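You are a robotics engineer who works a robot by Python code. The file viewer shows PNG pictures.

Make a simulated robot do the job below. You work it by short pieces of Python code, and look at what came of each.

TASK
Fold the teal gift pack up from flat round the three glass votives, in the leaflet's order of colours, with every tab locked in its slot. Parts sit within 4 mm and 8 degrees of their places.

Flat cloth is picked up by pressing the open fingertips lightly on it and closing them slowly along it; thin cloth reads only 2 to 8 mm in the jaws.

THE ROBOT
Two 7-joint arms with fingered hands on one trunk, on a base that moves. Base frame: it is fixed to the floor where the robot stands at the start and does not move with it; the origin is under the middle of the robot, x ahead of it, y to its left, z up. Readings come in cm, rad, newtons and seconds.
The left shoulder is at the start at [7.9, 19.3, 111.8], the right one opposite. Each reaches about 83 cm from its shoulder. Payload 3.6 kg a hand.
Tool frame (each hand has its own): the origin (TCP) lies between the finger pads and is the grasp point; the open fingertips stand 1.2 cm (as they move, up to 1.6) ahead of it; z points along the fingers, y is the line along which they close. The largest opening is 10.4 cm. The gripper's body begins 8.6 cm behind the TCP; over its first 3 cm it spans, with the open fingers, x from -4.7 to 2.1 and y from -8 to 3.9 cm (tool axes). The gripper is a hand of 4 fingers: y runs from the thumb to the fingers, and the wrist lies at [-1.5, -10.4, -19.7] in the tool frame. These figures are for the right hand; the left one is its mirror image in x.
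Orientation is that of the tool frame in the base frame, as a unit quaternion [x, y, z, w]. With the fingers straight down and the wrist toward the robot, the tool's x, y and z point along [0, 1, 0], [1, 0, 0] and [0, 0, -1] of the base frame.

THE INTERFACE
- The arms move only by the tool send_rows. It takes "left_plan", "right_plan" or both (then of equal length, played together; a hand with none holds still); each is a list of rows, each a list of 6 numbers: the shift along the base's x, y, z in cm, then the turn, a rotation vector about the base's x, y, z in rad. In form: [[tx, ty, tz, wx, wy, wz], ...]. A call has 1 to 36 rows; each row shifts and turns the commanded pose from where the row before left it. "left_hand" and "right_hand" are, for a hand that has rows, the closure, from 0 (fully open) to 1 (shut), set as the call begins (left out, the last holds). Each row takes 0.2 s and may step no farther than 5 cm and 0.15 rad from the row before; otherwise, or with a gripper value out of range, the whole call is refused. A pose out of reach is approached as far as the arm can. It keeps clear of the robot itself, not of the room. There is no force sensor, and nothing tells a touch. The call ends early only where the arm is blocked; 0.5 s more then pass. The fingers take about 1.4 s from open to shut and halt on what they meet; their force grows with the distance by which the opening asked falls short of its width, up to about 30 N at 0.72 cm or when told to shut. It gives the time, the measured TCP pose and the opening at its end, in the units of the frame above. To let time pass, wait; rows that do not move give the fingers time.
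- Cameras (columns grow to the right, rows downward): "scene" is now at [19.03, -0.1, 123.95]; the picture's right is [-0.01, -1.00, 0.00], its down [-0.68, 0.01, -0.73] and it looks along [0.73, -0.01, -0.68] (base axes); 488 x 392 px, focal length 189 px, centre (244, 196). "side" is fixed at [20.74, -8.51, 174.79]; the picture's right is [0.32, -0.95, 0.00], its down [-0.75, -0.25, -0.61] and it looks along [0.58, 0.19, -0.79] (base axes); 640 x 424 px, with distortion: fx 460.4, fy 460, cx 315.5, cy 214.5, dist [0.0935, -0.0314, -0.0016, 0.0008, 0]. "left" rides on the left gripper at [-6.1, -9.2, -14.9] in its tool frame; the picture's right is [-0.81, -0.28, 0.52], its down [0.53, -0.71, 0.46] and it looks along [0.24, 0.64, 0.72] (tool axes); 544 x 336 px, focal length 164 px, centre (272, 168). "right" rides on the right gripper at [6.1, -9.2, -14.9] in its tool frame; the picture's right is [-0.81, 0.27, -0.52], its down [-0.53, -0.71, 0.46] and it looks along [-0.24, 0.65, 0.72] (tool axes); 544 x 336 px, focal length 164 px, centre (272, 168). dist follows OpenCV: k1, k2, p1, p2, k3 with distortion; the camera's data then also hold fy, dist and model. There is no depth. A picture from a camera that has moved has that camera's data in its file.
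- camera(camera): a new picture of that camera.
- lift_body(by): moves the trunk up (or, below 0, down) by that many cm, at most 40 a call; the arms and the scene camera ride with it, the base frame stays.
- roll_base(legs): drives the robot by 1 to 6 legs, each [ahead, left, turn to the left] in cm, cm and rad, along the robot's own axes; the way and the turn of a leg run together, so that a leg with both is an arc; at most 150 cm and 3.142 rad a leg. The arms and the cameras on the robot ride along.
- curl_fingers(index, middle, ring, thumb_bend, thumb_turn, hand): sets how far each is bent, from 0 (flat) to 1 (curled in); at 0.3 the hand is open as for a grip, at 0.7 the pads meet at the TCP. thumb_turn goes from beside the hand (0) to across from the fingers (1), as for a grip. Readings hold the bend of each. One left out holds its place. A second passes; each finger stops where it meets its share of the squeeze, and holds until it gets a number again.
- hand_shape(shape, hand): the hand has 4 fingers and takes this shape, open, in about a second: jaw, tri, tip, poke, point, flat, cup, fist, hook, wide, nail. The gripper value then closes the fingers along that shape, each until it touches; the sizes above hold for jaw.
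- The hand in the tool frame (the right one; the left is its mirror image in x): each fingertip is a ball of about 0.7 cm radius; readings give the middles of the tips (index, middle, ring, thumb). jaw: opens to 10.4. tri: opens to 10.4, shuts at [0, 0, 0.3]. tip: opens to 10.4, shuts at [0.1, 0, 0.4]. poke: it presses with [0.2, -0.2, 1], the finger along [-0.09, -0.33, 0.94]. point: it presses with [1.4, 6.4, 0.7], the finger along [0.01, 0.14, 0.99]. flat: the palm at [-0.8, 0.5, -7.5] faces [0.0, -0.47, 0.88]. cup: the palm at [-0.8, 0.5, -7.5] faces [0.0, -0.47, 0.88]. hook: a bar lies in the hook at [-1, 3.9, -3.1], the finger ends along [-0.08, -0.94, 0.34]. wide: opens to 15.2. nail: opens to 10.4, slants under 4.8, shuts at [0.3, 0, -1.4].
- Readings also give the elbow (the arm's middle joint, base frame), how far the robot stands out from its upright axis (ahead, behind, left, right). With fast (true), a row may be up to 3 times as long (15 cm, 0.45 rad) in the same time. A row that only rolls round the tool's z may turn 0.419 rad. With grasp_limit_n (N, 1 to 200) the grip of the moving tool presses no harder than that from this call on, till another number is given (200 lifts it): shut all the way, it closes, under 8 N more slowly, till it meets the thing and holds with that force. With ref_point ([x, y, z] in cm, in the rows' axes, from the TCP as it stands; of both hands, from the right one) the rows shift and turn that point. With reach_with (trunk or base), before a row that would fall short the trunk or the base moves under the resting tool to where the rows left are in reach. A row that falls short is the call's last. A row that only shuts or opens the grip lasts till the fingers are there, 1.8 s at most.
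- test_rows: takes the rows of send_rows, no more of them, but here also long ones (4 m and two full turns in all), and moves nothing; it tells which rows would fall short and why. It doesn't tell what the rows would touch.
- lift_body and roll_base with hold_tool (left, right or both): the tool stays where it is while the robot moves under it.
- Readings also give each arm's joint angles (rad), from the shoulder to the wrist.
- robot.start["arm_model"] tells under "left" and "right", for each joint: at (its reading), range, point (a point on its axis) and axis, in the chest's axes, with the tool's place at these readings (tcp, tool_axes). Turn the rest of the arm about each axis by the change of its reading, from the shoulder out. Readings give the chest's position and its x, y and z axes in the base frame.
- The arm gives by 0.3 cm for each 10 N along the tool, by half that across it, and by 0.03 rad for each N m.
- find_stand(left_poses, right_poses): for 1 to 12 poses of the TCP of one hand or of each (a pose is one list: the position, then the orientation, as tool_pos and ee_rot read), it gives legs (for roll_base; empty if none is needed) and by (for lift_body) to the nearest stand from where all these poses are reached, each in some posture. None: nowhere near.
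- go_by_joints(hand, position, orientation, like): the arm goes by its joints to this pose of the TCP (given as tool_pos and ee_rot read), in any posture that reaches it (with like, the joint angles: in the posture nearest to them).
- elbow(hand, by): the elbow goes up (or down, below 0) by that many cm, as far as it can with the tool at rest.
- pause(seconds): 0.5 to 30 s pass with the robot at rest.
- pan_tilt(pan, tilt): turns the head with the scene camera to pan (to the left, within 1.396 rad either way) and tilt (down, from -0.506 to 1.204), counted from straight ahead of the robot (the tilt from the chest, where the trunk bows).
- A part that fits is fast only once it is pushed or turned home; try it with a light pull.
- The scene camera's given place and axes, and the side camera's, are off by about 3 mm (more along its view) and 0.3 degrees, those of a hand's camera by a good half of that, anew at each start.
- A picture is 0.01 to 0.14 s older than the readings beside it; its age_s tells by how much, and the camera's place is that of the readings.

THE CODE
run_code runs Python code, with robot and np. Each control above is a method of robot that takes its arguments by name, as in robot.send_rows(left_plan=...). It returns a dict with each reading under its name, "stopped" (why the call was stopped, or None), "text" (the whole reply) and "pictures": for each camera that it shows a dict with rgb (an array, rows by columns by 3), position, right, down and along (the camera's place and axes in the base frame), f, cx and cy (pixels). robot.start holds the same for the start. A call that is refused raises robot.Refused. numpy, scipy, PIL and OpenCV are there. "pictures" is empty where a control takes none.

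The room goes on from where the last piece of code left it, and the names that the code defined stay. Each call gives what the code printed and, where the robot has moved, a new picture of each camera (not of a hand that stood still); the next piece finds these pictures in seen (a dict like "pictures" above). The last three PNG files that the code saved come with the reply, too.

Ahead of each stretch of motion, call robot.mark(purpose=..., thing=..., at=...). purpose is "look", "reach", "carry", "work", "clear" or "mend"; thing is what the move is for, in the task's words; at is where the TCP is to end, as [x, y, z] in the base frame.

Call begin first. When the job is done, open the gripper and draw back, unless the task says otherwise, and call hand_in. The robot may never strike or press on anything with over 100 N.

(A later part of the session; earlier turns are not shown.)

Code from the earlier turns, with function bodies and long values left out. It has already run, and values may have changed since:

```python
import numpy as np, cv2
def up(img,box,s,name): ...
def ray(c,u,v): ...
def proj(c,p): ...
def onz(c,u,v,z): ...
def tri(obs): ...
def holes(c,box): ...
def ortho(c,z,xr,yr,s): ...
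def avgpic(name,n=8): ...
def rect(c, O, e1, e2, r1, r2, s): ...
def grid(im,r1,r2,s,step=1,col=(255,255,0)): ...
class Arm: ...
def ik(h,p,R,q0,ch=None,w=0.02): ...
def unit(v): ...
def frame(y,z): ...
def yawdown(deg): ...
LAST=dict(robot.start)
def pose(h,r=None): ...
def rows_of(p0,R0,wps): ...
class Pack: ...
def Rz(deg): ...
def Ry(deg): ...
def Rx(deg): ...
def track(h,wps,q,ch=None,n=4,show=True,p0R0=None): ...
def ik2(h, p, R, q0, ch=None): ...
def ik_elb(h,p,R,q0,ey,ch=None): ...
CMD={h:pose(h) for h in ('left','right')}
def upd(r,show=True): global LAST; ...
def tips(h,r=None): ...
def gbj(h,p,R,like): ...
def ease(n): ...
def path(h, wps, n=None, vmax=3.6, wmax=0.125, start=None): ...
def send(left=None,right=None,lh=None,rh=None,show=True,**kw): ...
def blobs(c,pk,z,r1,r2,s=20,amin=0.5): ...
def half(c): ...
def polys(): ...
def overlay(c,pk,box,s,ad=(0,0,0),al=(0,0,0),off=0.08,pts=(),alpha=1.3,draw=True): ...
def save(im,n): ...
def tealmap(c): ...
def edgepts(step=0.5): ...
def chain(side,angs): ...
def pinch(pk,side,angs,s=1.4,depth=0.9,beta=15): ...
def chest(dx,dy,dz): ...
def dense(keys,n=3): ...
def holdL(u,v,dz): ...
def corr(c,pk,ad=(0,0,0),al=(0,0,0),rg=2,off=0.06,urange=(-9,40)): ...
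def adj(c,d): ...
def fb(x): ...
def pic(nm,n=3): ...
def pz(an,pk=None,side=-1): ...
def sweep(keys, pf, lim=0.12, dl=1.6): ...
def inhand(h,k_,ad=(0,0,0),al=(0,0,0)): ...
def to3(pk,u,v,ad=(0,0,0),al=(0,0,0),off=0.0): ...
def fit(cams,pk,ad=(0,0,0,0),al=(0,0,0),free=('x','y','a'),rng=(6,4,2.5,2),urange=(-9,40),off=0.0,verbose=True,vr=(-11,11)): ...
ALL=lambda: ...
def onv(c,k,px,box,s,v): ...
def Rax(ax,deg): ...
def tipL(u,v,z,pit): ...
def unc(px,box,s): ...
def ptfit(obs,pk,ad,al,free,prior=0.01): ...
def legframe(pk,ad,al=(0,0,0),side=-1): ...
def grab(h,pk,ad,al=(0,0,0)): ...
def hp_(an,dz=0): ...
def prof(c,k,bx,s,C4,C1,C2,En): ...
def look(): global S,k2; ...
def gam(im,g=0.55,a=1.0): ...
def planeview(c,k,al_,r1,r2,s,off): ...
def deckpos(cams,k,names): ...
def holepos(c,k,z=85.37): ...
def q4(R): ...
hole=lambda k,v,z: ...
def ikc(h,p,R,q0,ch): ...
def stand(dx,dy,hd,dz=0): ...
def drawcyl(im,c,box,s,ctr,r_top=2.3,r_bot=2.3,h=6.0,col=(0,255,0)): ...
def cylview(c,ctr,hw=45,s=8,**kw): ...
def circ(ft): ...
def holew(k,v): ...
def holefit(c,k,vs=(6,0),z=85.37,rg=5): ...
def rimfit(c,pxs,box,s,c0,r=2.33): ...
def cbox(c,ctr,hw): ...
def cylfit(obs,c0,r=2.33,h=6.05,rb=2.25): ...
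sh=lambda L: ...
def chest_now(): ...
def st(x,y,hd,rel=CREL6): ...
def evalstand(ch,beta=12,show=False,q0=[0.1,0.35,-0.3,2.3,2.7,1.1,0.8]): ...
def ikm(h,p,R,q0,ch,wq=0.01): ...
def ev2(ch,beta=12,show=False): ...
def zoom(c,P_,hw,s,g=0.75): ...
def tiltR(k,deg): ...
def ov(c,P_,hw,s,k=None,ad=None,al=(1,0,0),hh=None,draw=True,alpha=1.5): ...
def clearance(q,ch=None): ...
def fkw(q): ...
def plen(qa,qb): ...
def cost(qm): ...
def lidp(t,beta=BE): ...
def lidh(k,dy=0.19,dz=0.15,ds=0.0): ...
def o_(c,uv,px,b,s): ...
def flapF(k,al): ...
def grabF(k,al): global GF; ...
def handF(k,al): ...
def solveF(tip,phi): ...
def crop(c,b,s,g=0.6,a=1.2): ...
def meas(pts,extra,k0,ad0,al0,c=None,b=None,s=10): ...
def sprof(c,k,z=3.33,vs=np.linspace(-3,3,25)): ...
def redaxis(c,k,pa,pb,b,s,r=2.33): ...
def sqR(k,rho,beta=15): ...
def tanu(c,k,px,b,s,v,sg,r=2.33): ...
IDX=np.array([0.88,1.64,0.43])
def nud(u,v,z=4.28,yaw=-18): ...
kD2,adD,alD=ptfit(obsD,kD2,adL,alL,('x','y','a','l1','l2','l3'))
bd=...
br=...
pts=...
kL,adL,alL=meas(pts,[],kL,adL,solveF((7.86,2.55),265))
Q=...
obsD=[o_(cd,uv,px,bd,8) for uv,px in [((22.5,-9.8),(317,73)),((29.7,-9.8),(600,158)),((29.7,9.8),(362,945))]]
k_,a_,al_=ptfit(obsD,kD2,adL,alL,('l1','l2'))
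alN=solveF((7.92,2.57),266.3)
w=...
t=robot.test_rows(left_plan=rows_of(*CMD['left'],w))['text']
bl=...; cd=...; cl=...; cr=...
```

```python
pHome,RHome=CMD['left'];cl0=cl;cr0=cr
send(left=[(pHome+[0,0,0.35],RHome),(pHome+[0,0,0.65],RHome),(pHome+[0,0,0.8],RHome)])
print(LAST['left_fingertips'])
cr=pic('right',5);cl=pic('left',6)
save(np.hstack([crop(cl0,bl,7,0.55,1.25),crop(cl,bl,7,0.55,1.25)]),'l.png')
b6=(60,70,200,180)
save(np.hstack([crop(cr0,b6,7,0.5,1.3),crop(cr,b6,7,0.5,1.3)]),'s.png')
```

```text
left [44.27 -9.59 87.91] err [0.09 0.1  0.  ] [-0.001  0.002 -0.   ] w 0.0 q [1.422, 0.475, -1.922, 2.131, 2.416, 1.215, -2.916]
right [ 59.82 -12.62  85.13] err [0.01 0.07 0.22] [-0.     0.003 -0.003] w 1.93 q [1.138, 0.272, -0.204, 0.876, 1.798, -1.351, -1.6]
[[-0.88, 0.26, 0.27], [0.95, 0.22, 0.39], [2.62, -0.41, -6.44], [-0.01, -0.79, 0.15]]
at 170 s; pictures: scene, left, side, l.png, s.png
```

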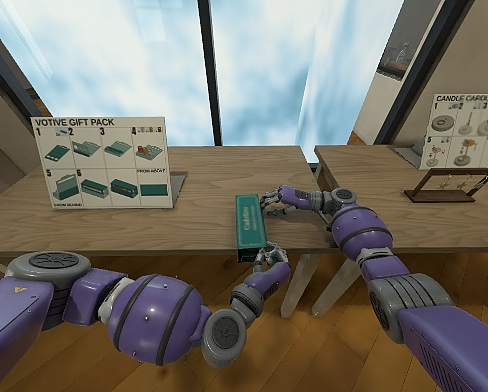

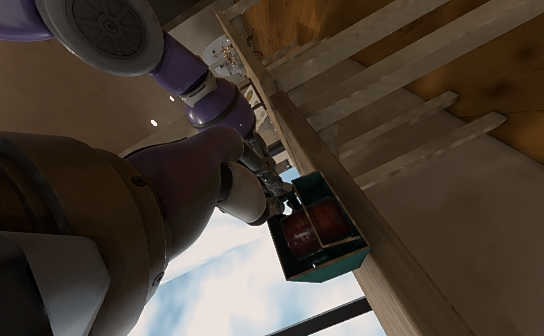

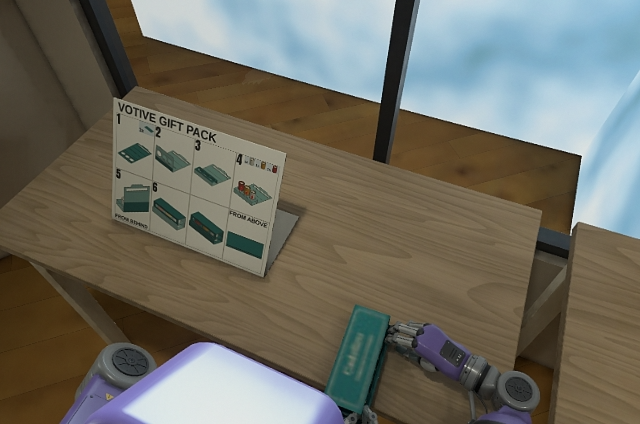

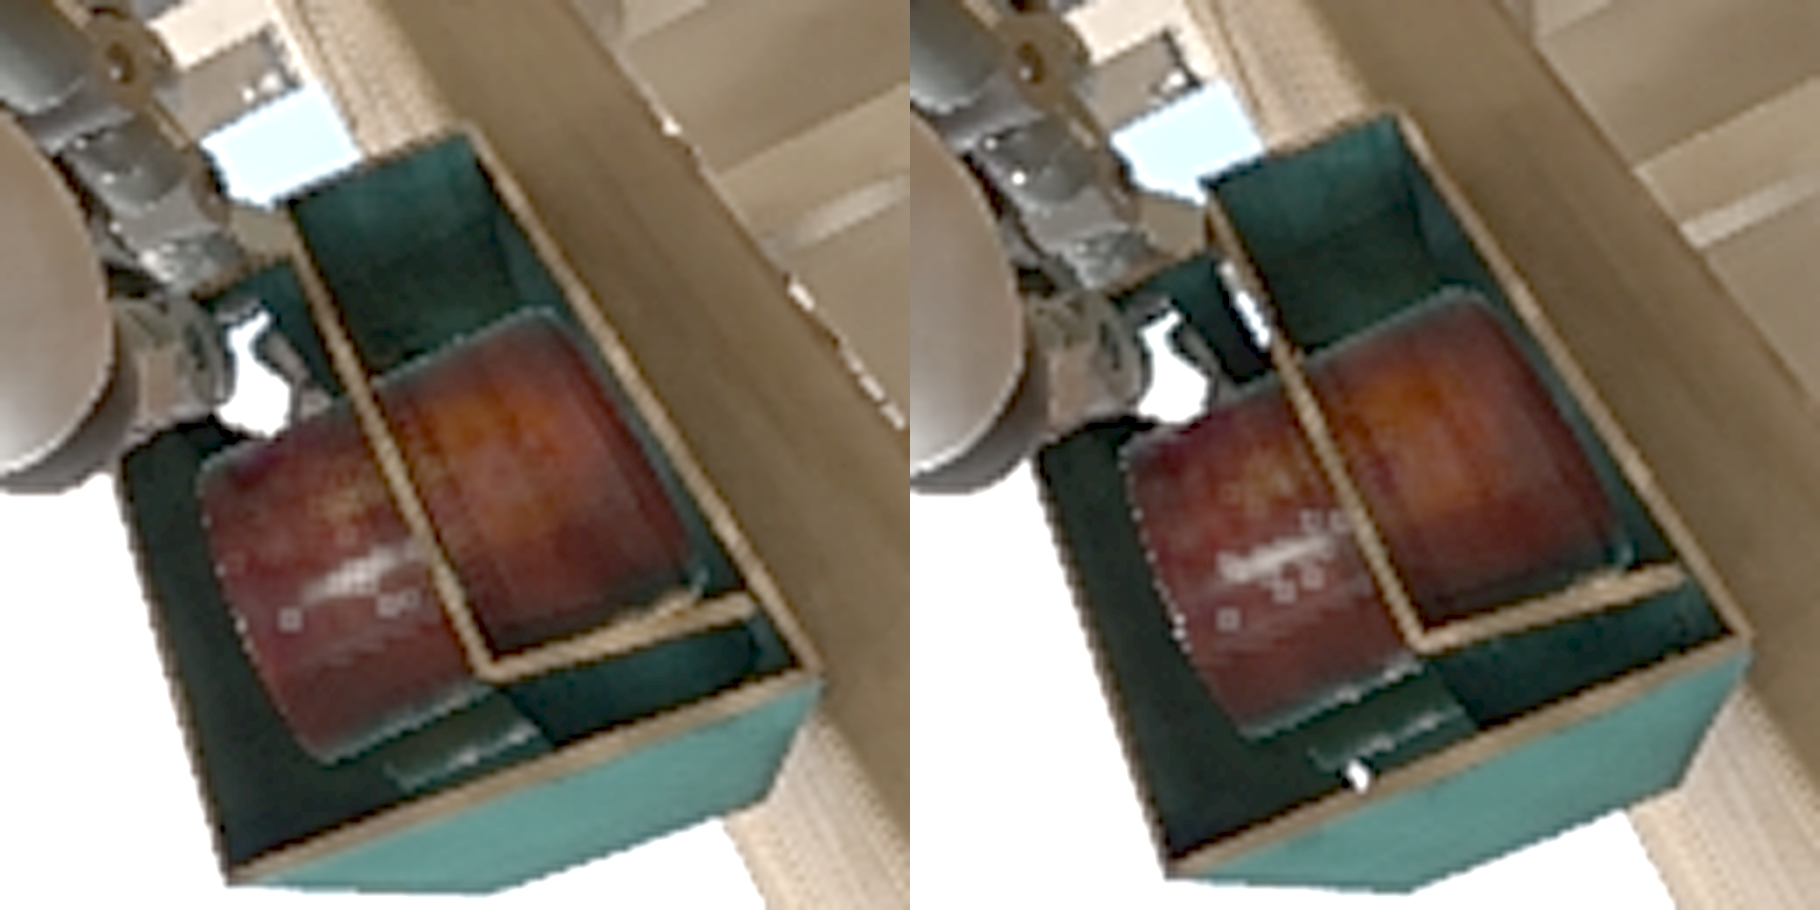

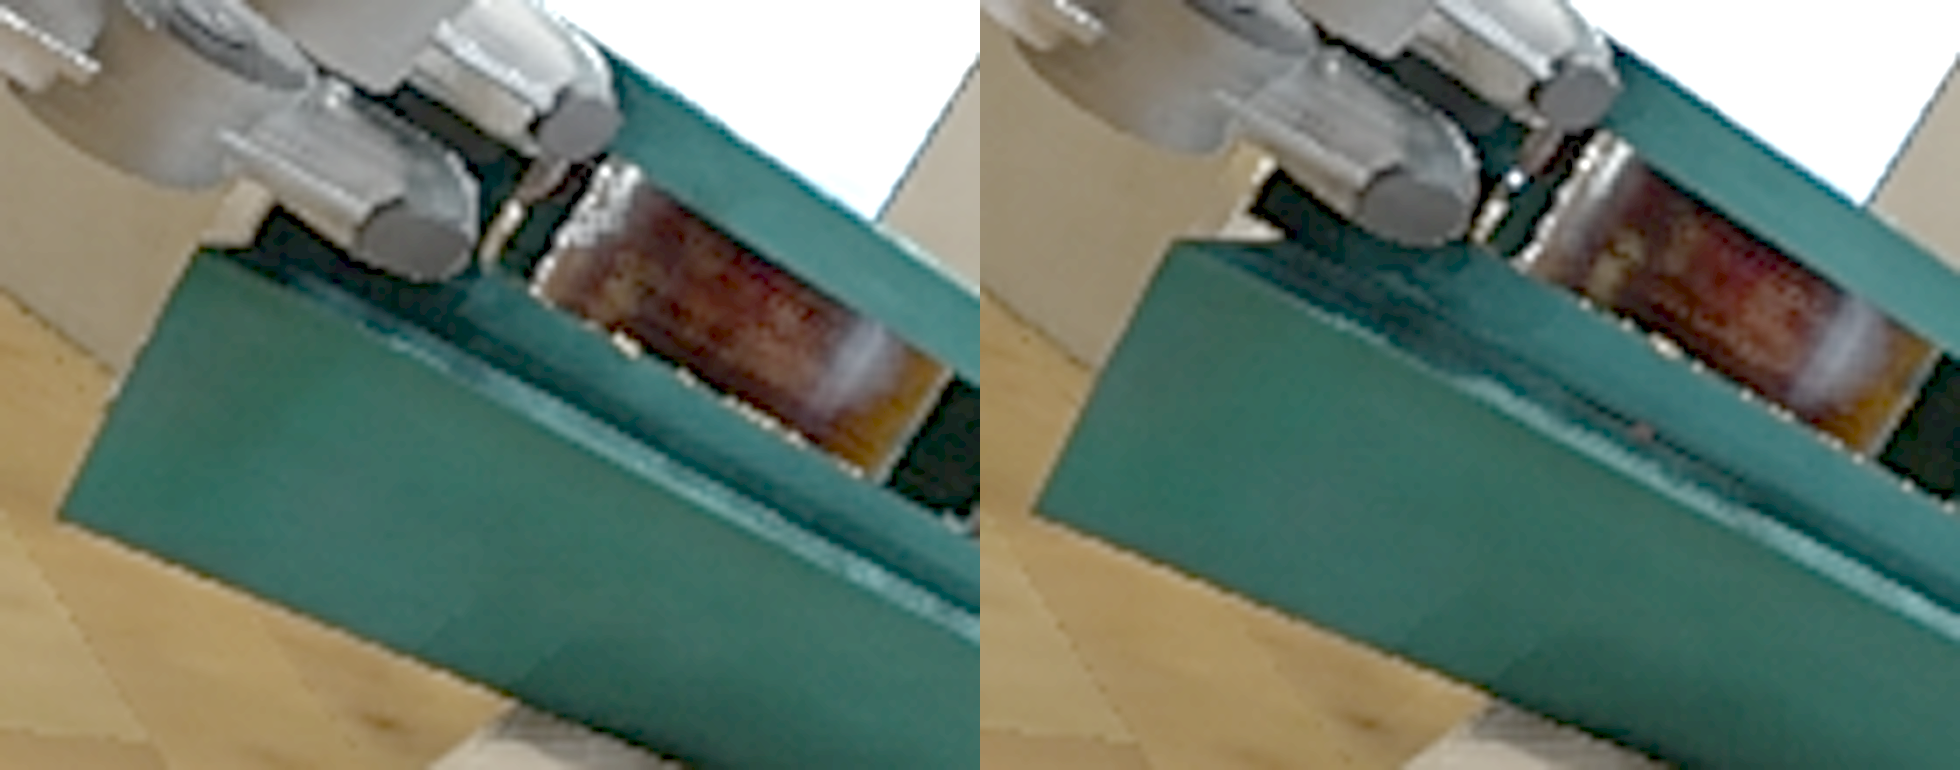

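```python
w=[handF(kL,solveF(t,ph)) for t,ph in [((7.97,2.0),269.3),((8.0,1.75),270),((8.0,1.55),270.2),((8.0,1.38),270.2),((8.0,1.38),270.2)]]
wl2=[handF(kL,solveF((8.0,1.6),270.2)),handF(kL,solveF((8.0,1.72),270.2))]
PK=Pack([53.05,-17.8,82.06],87.6)
wr=[CMD['right'],nud(7.0,-6.0,4.15,-16)]+path('right',[nud(6.5,-4.6,6.0,-13),nud(7.0,-1.2,8.35,-8),nud(8.3,0.8,8.35,-5)],start=nud(7.0,-6.0,4.15,-16),vmax=2.2)+[nud(8.35,0.9,7.95,-5)]
t=robot.test_rows(left_plan=rows_of(*CMD['left'],w+wl2))['text'];t2=robot.test_rows(right_plan=rows_of(*CMD['right'],wr))['text'];print(t[:60],t2[:60])
print([PK.loc(a[0]+a[1]@IDX).round(1) for a in wr])
if t.startswith('every') and t2.startswith('every'):
    robot.mark(purpose='work',thing="teal gift pack's flap tab (push it home)",at=w[-1][0].tolist())
    send(left=w)
    cl=pic('left',6);cr=pic('right',4);cl0=cl;cr0=cr
    robot.mark(purpose='reach',thing="teal gift pack's lid",at=wr[-1][0].tolist())
    send(left=wl2,right=wr)
    print([PK.loc(t).round(2) for t in tips('right')])
    cl=pic('left',6);cr=pic('right',4);cd=pic('side',4)
    bl=(250,155,385,290)
    save(np.hstack([crop(cl0,bl,7,0.55,1.25),crop(cl,bl,7,0.55,1.25)]),'l.png')
    save(np.hstack([crop(cd,bd,8,0.6,1.1),cv2.resize(crop(cr,(160,120,360,300),5),(1067,960))]),'s.png')
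```

```text
every row is in reach
left fingertips at the last pose, as n every row is in reach
right fingertips at the last pose, as 
[array([ 7. , -6.1,  3.7]), array([ 7. , -6. ,  4.2]), array([ 6.7, -5.5,  4.9]), array([ 6.5, -4.3,  6.3]), array([ 6.7, -2.7,  7.7]), array([ 7. , -1.1,  8.3]), array([7.8, 0.2, 8.3]), array([8.3, 0.8, 8.3]), array([8.4, 0.9, 8. ])]
left [44.32 -9.72 87.64] err [ 0.14 -0.04  0.54] [-0.004 -0.008  0.002] w 0.0 q [1.473, 0.445, -1.976, 2.122, 2.445, 1.255, -2.918]
right [ 59.78 -12.64  85.  ] err [-0.03  0.05  0.09] [-0.     0.003 -0.003] w 1.91 q [1.138, 0.272, -0.206, 0.878, 1.798, -1.351, -1.6]
left [44.3  -9.78 87.58] err [ 0.12 -0.1   0.14] [-0.001 -0.003  0.002] w 0.0 q [1.487, 0.442, -1.99, 2.124, 2.456, 1.265, -2.909]
right [ 53.27 -10.87  89.32] err [0.08 0.1  0.19] [-0.004  0.003 -0.006] w 1.97 q [1.028, 0.356, -0.251, 1.222, 1.861, -1.447, -1.414]
[array([8.46, 0.75, 8.23]), array([ 8.33, -1.03,  8.2 ]), array([ 2.29, -2.02, 10.66]), array([5.95, 0.2 , 5.81])]
at 173 s; pictures: scene, right, left, side, l.png, s.png
```

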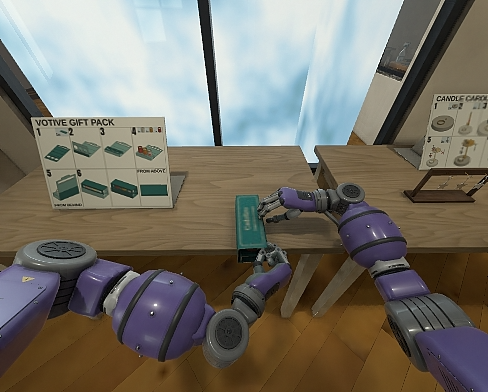

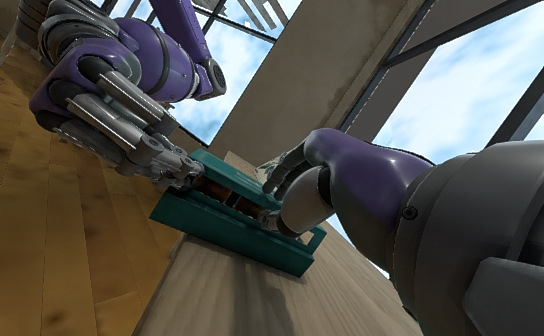

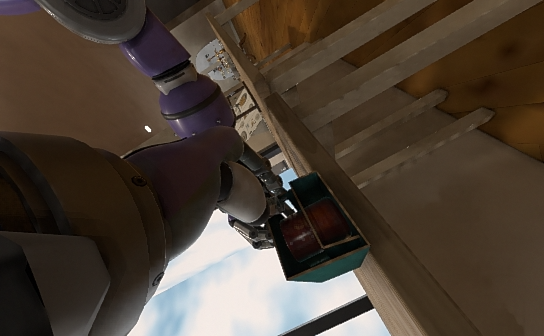

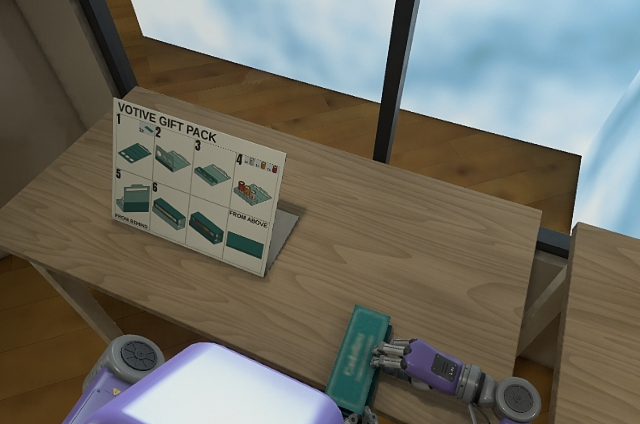

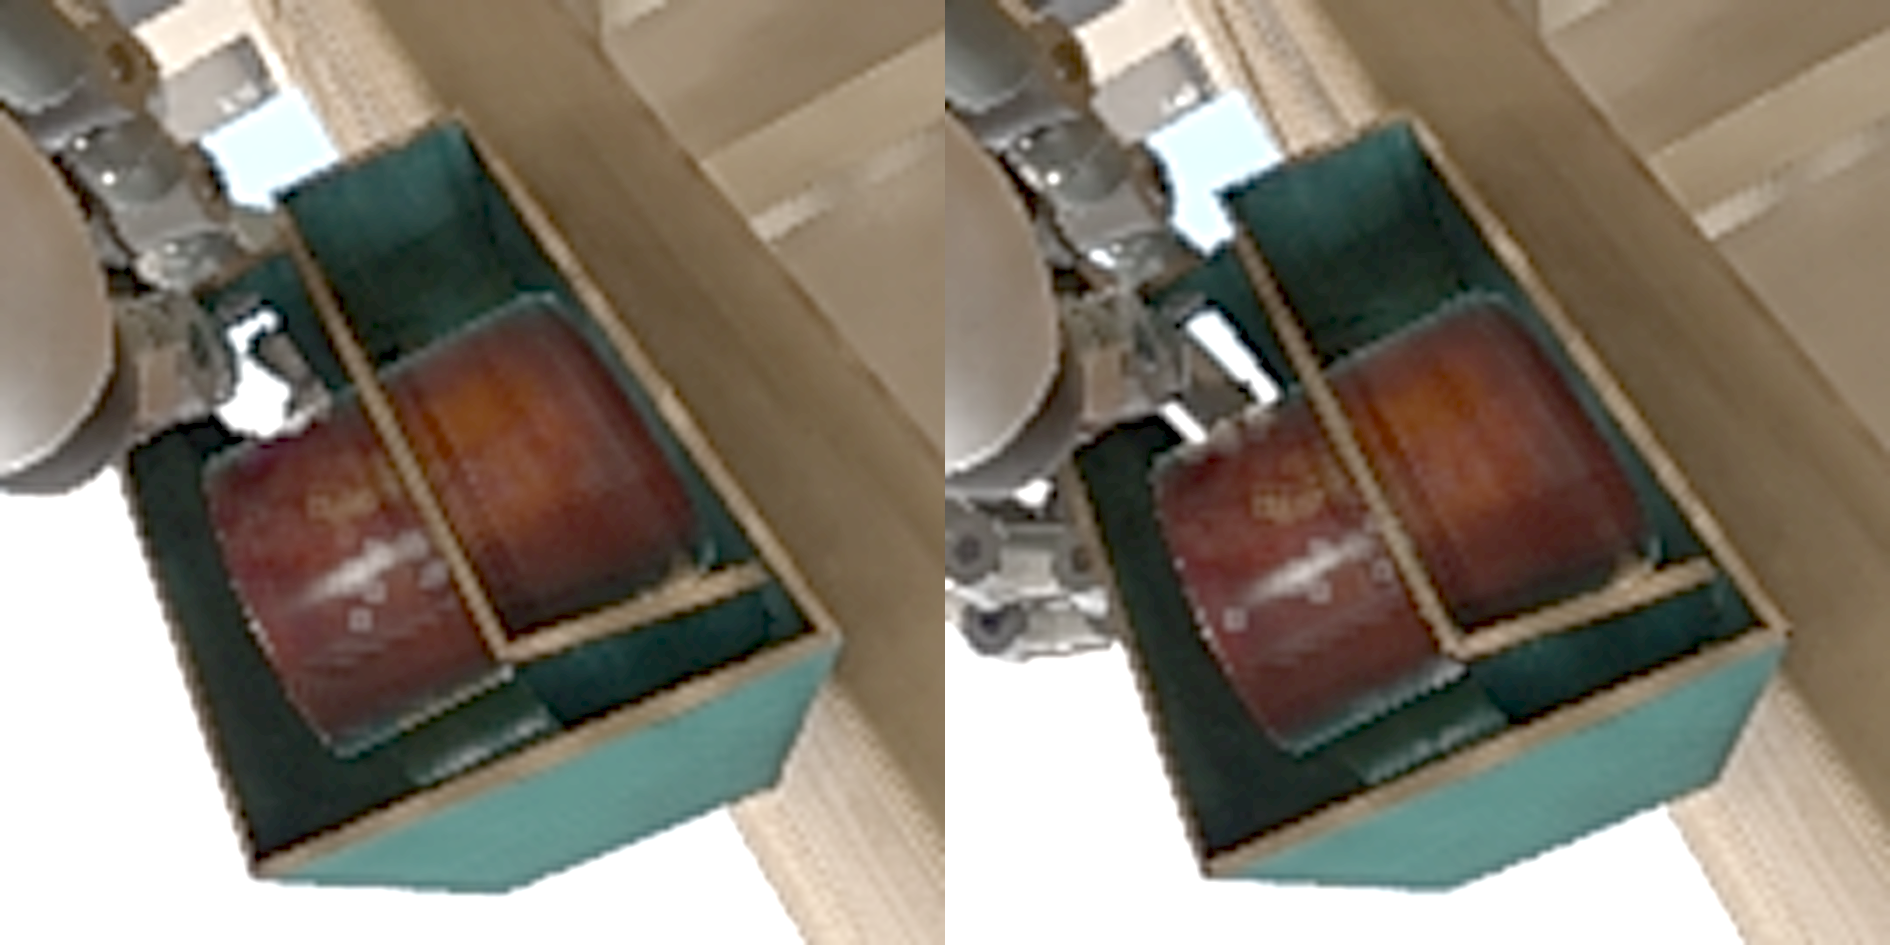

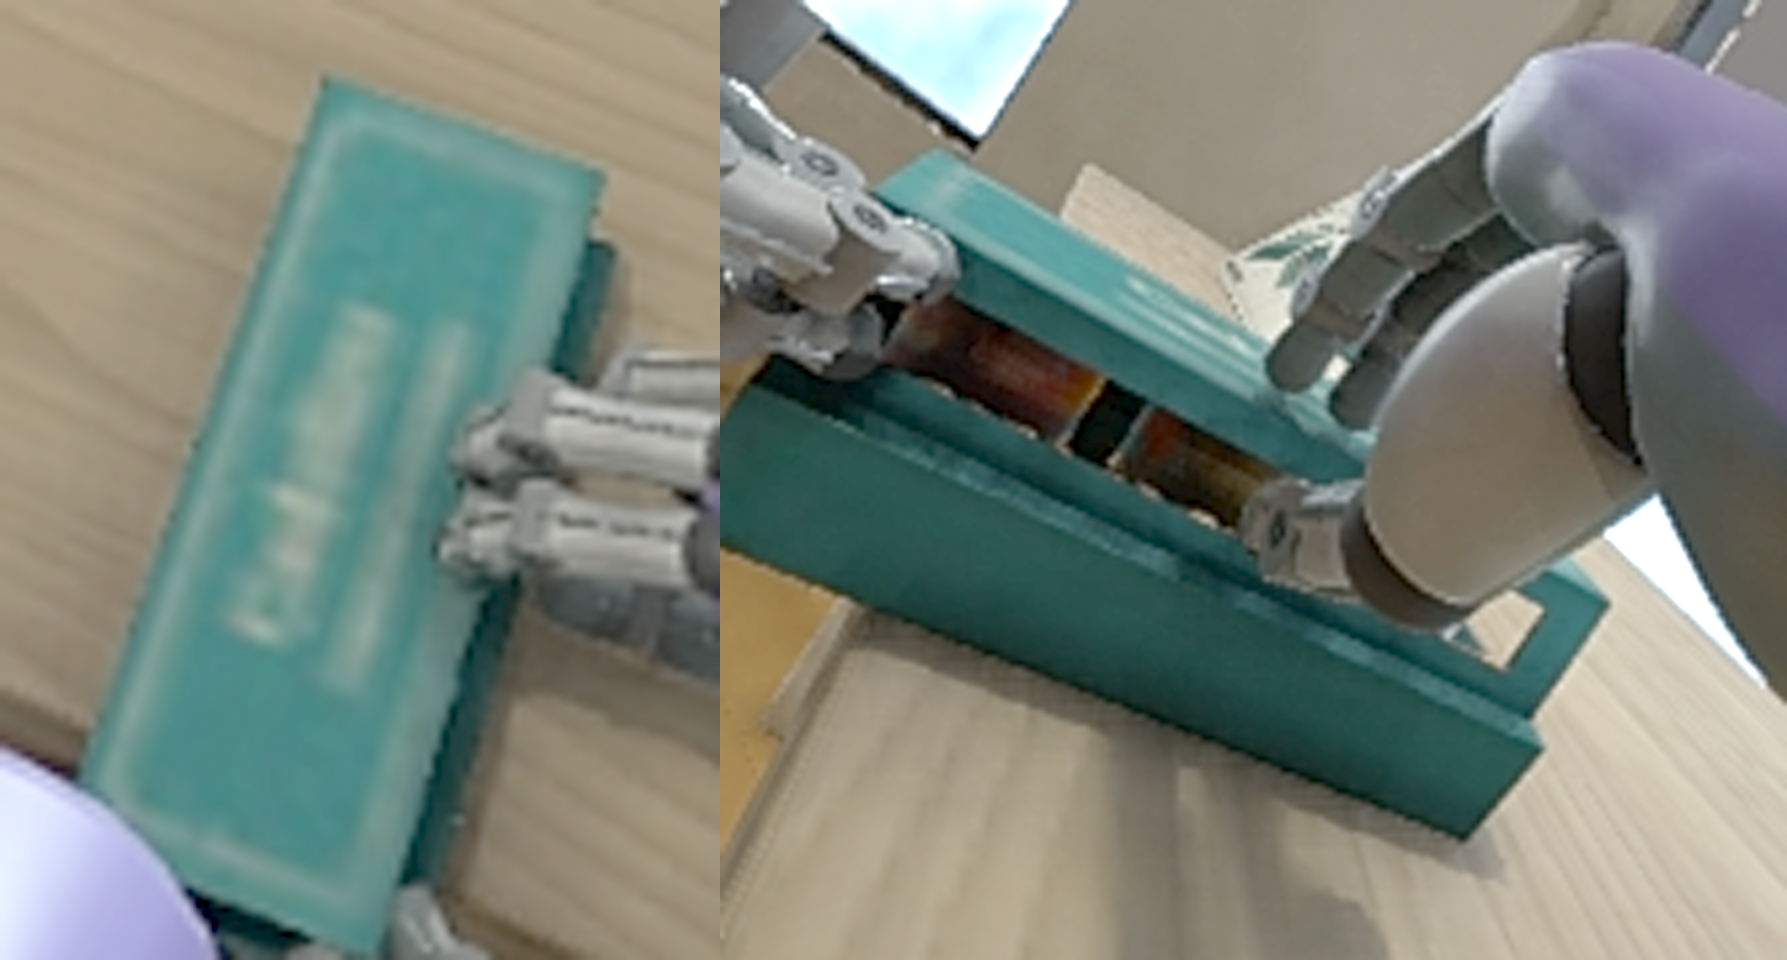

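```python
pT,RT=CMD['right']
robot.mark(purpose='work',thing="teal gift pack's lid (press the tab home)",at=(pT+[0,0,-1.1]).tolist())
send(right=[(pT+[0,0,-z],RT) for z in (0.35,0.7,0.95,1.1,1.1)])
print([PK.loc(t).round(2) for t in tips('right')])
p,R=CMD['left']
w1=[(p+[0,0,0.1],R),(p+[0,0,0.1],R),(p+[0,0,0.1],R),(p+[0,0,0.1]-0.9*R[:,2],R),(p-2.2*R[:,2],R),(p-3.2*R[:,2],R)]
robot.mark(purpose='clear',thing="teal gift pack's flap",at=w1[-1][0].tolist())
send(left=w1,lh=0.89)
cl=pic('left',8);cr=pic('right',4);cd=pic('side',4)
bl=(245,165,375,295)
save(crop(cl,bl,10,0.55,1.25),'l.png')
save(np.hstack([crop(cd,bd,8,0.6,1.1),cv2.resize(crop(cr,(140,120,340,300),5),(1067,960))]),'s.png')
```

```text
left [44.31 -9.78 87.6 ] err [ 0.13 -0.1   0.16] [-0.001 -0.007  0.001] w 0.0 q [1.487, 0.442, -1.99, 2.124, 2.456, 1.264, -2.909]
right [ 53.15 -10.87  88.65] err [-0.04  0.1   0.62] [ 0.011 -0.004 -0.007] w 2.14 q [1.025, 0.349, -0.246, 1.196, 1.869, -1.452, -1.447]
[array([8.44, 0.87, 7.58]), array([ 8.36, -0.79,  7.66]), array([ 2.23, -1.88,  9.93]), array([5.97, 0.31, 5.13])]
left [41.18 -9.44 87.96] err [ 0.15  0.14 -0.03] [-0.002  0.     0.   ] w 1.12 q [1.442, 0.428, -2.007, 2.19, 2.428, 1.346, -2.96]
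right [ 53.08 -10.84  88.79] err [-0.11  0.13  0.76] [ 0.011 -0.005 -0.005] w 1.96 q [1.025, 0.349, -0.246, 1.197, 1.871, -1.454, -1.447]
at 177 s; pictures: scene, right, left, side, l.png, s.png
```

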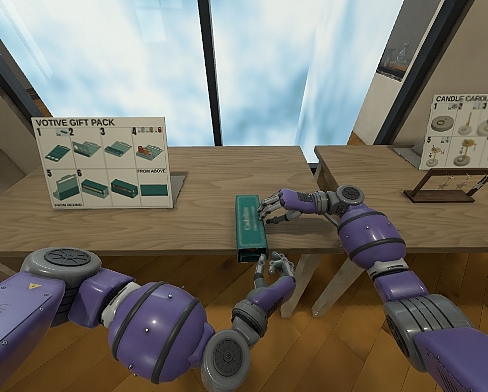

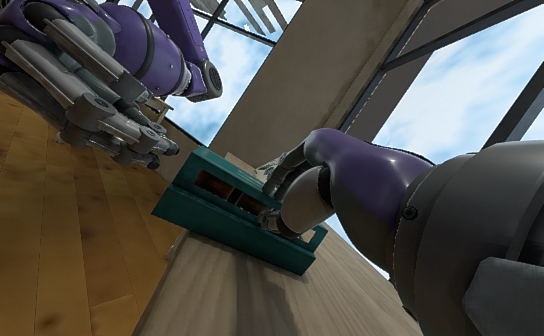

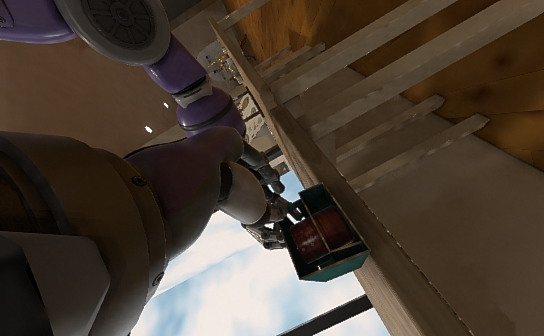

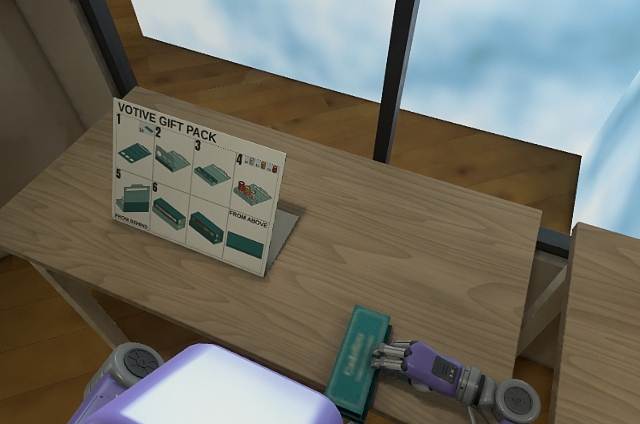

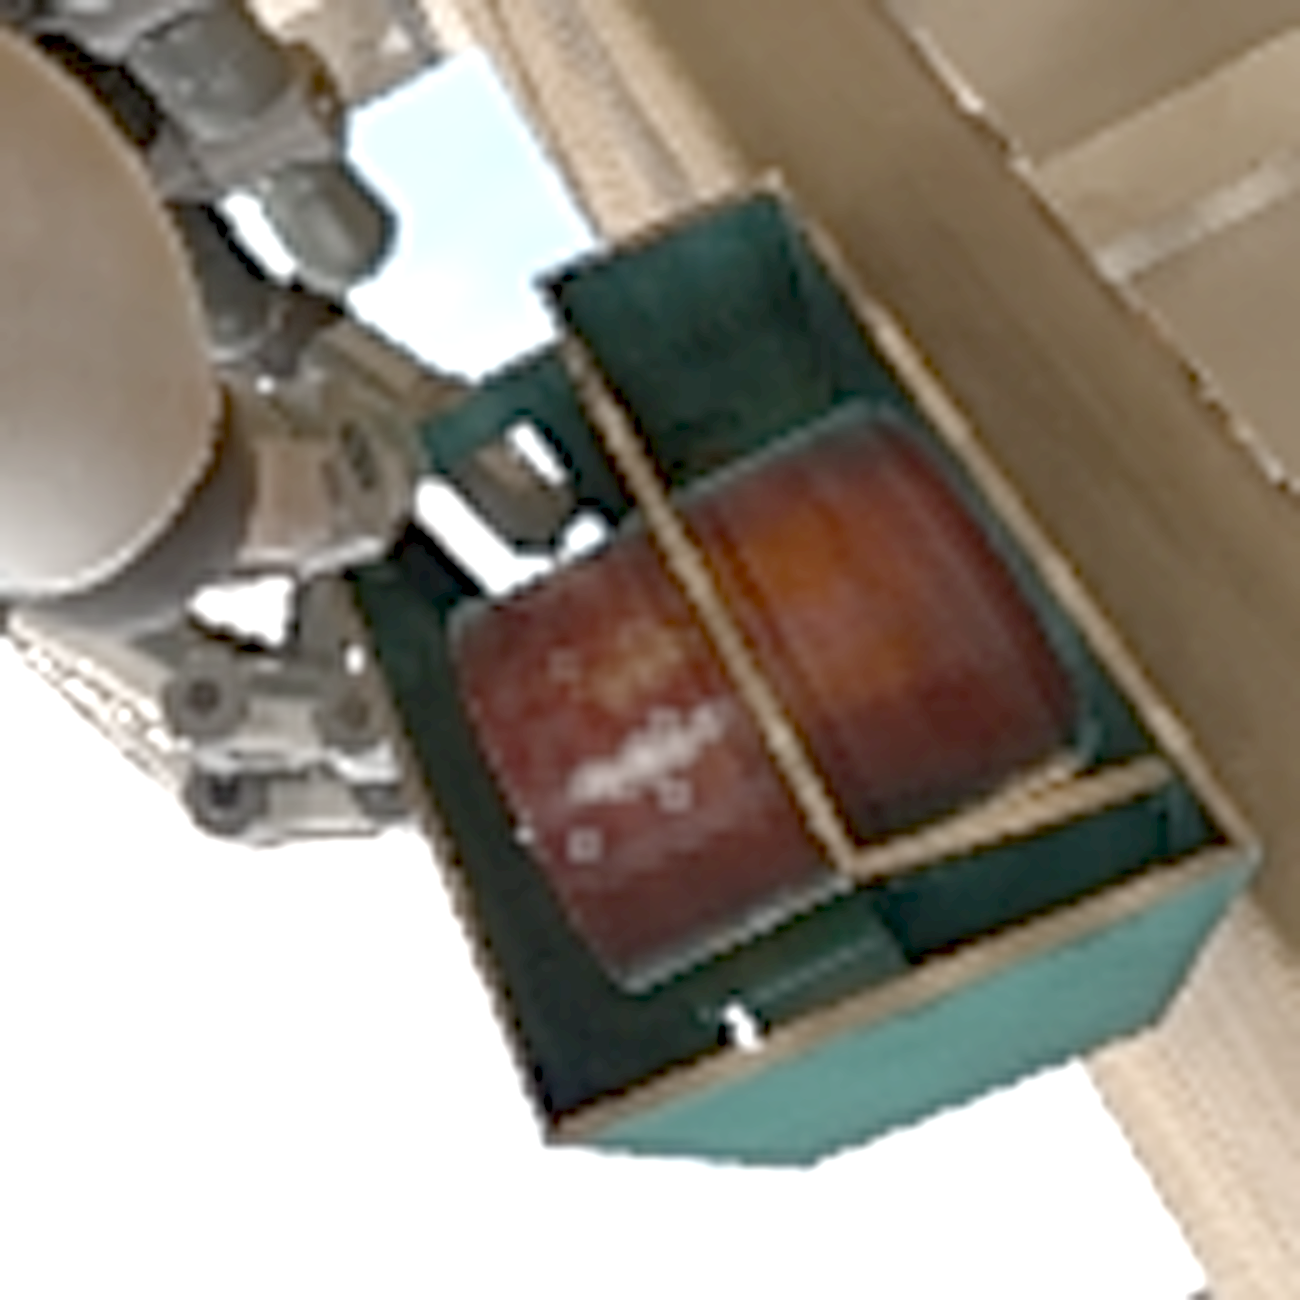

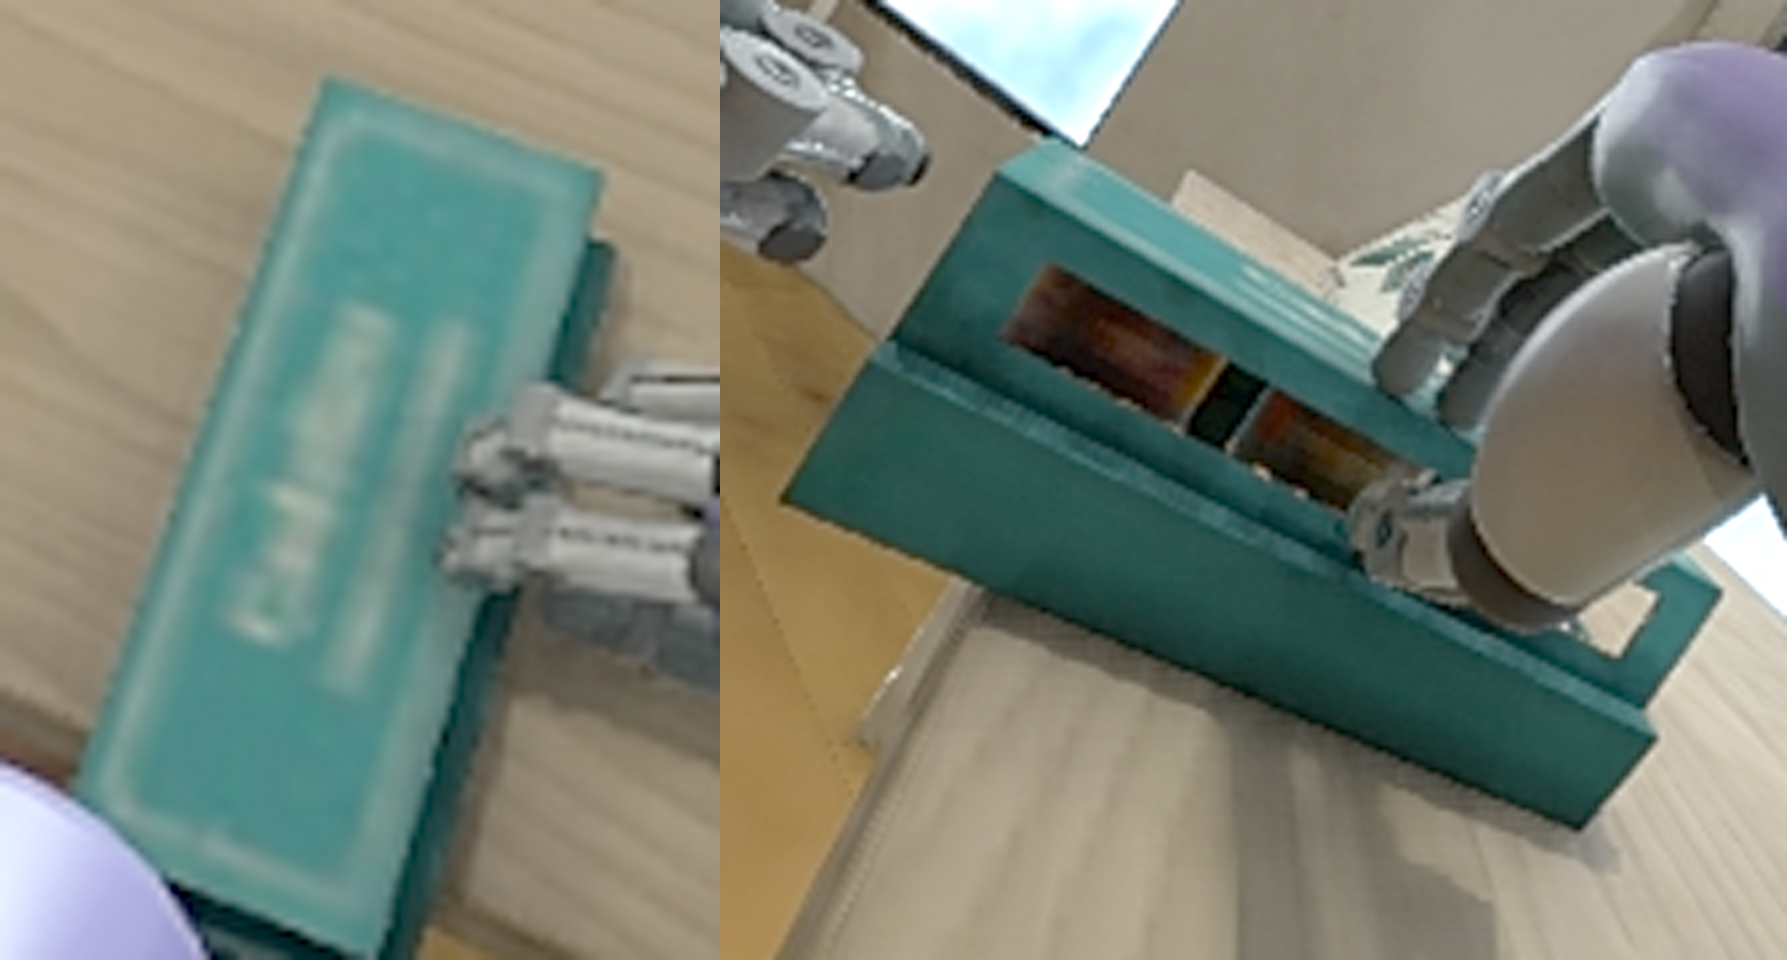

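```python
import inspect
cl0=pic('left',4); cr0=pic('right',4); cs0=pic('side',4)
save(crop(cl0,bl,10),'l0.png')
save(crop(cr0,(0,0,544,336),3),'r0.png')
save(crop(cs0,(270,250,450,424),7),'s0.png')
print(tips('right'), [PK.loc(t).round(2) for t in tips('right')])
```

```text
[[ 52.44   -9.359  89.684]
 [ 54.201  -9.541  89.719]
 [ 54.957 -15.617  92.134]
 [ 52.925 -11.797  87.326]] [array([8.41, 0.96, 7.62]), array([ 8.3 , -0.8 ,  7.66]), array([ 2.26, -1.81, 10.07]), array([5.99, 0.38, 5.27])]
at 177 s; pictures: l0.png, r0.png, s0.png
```

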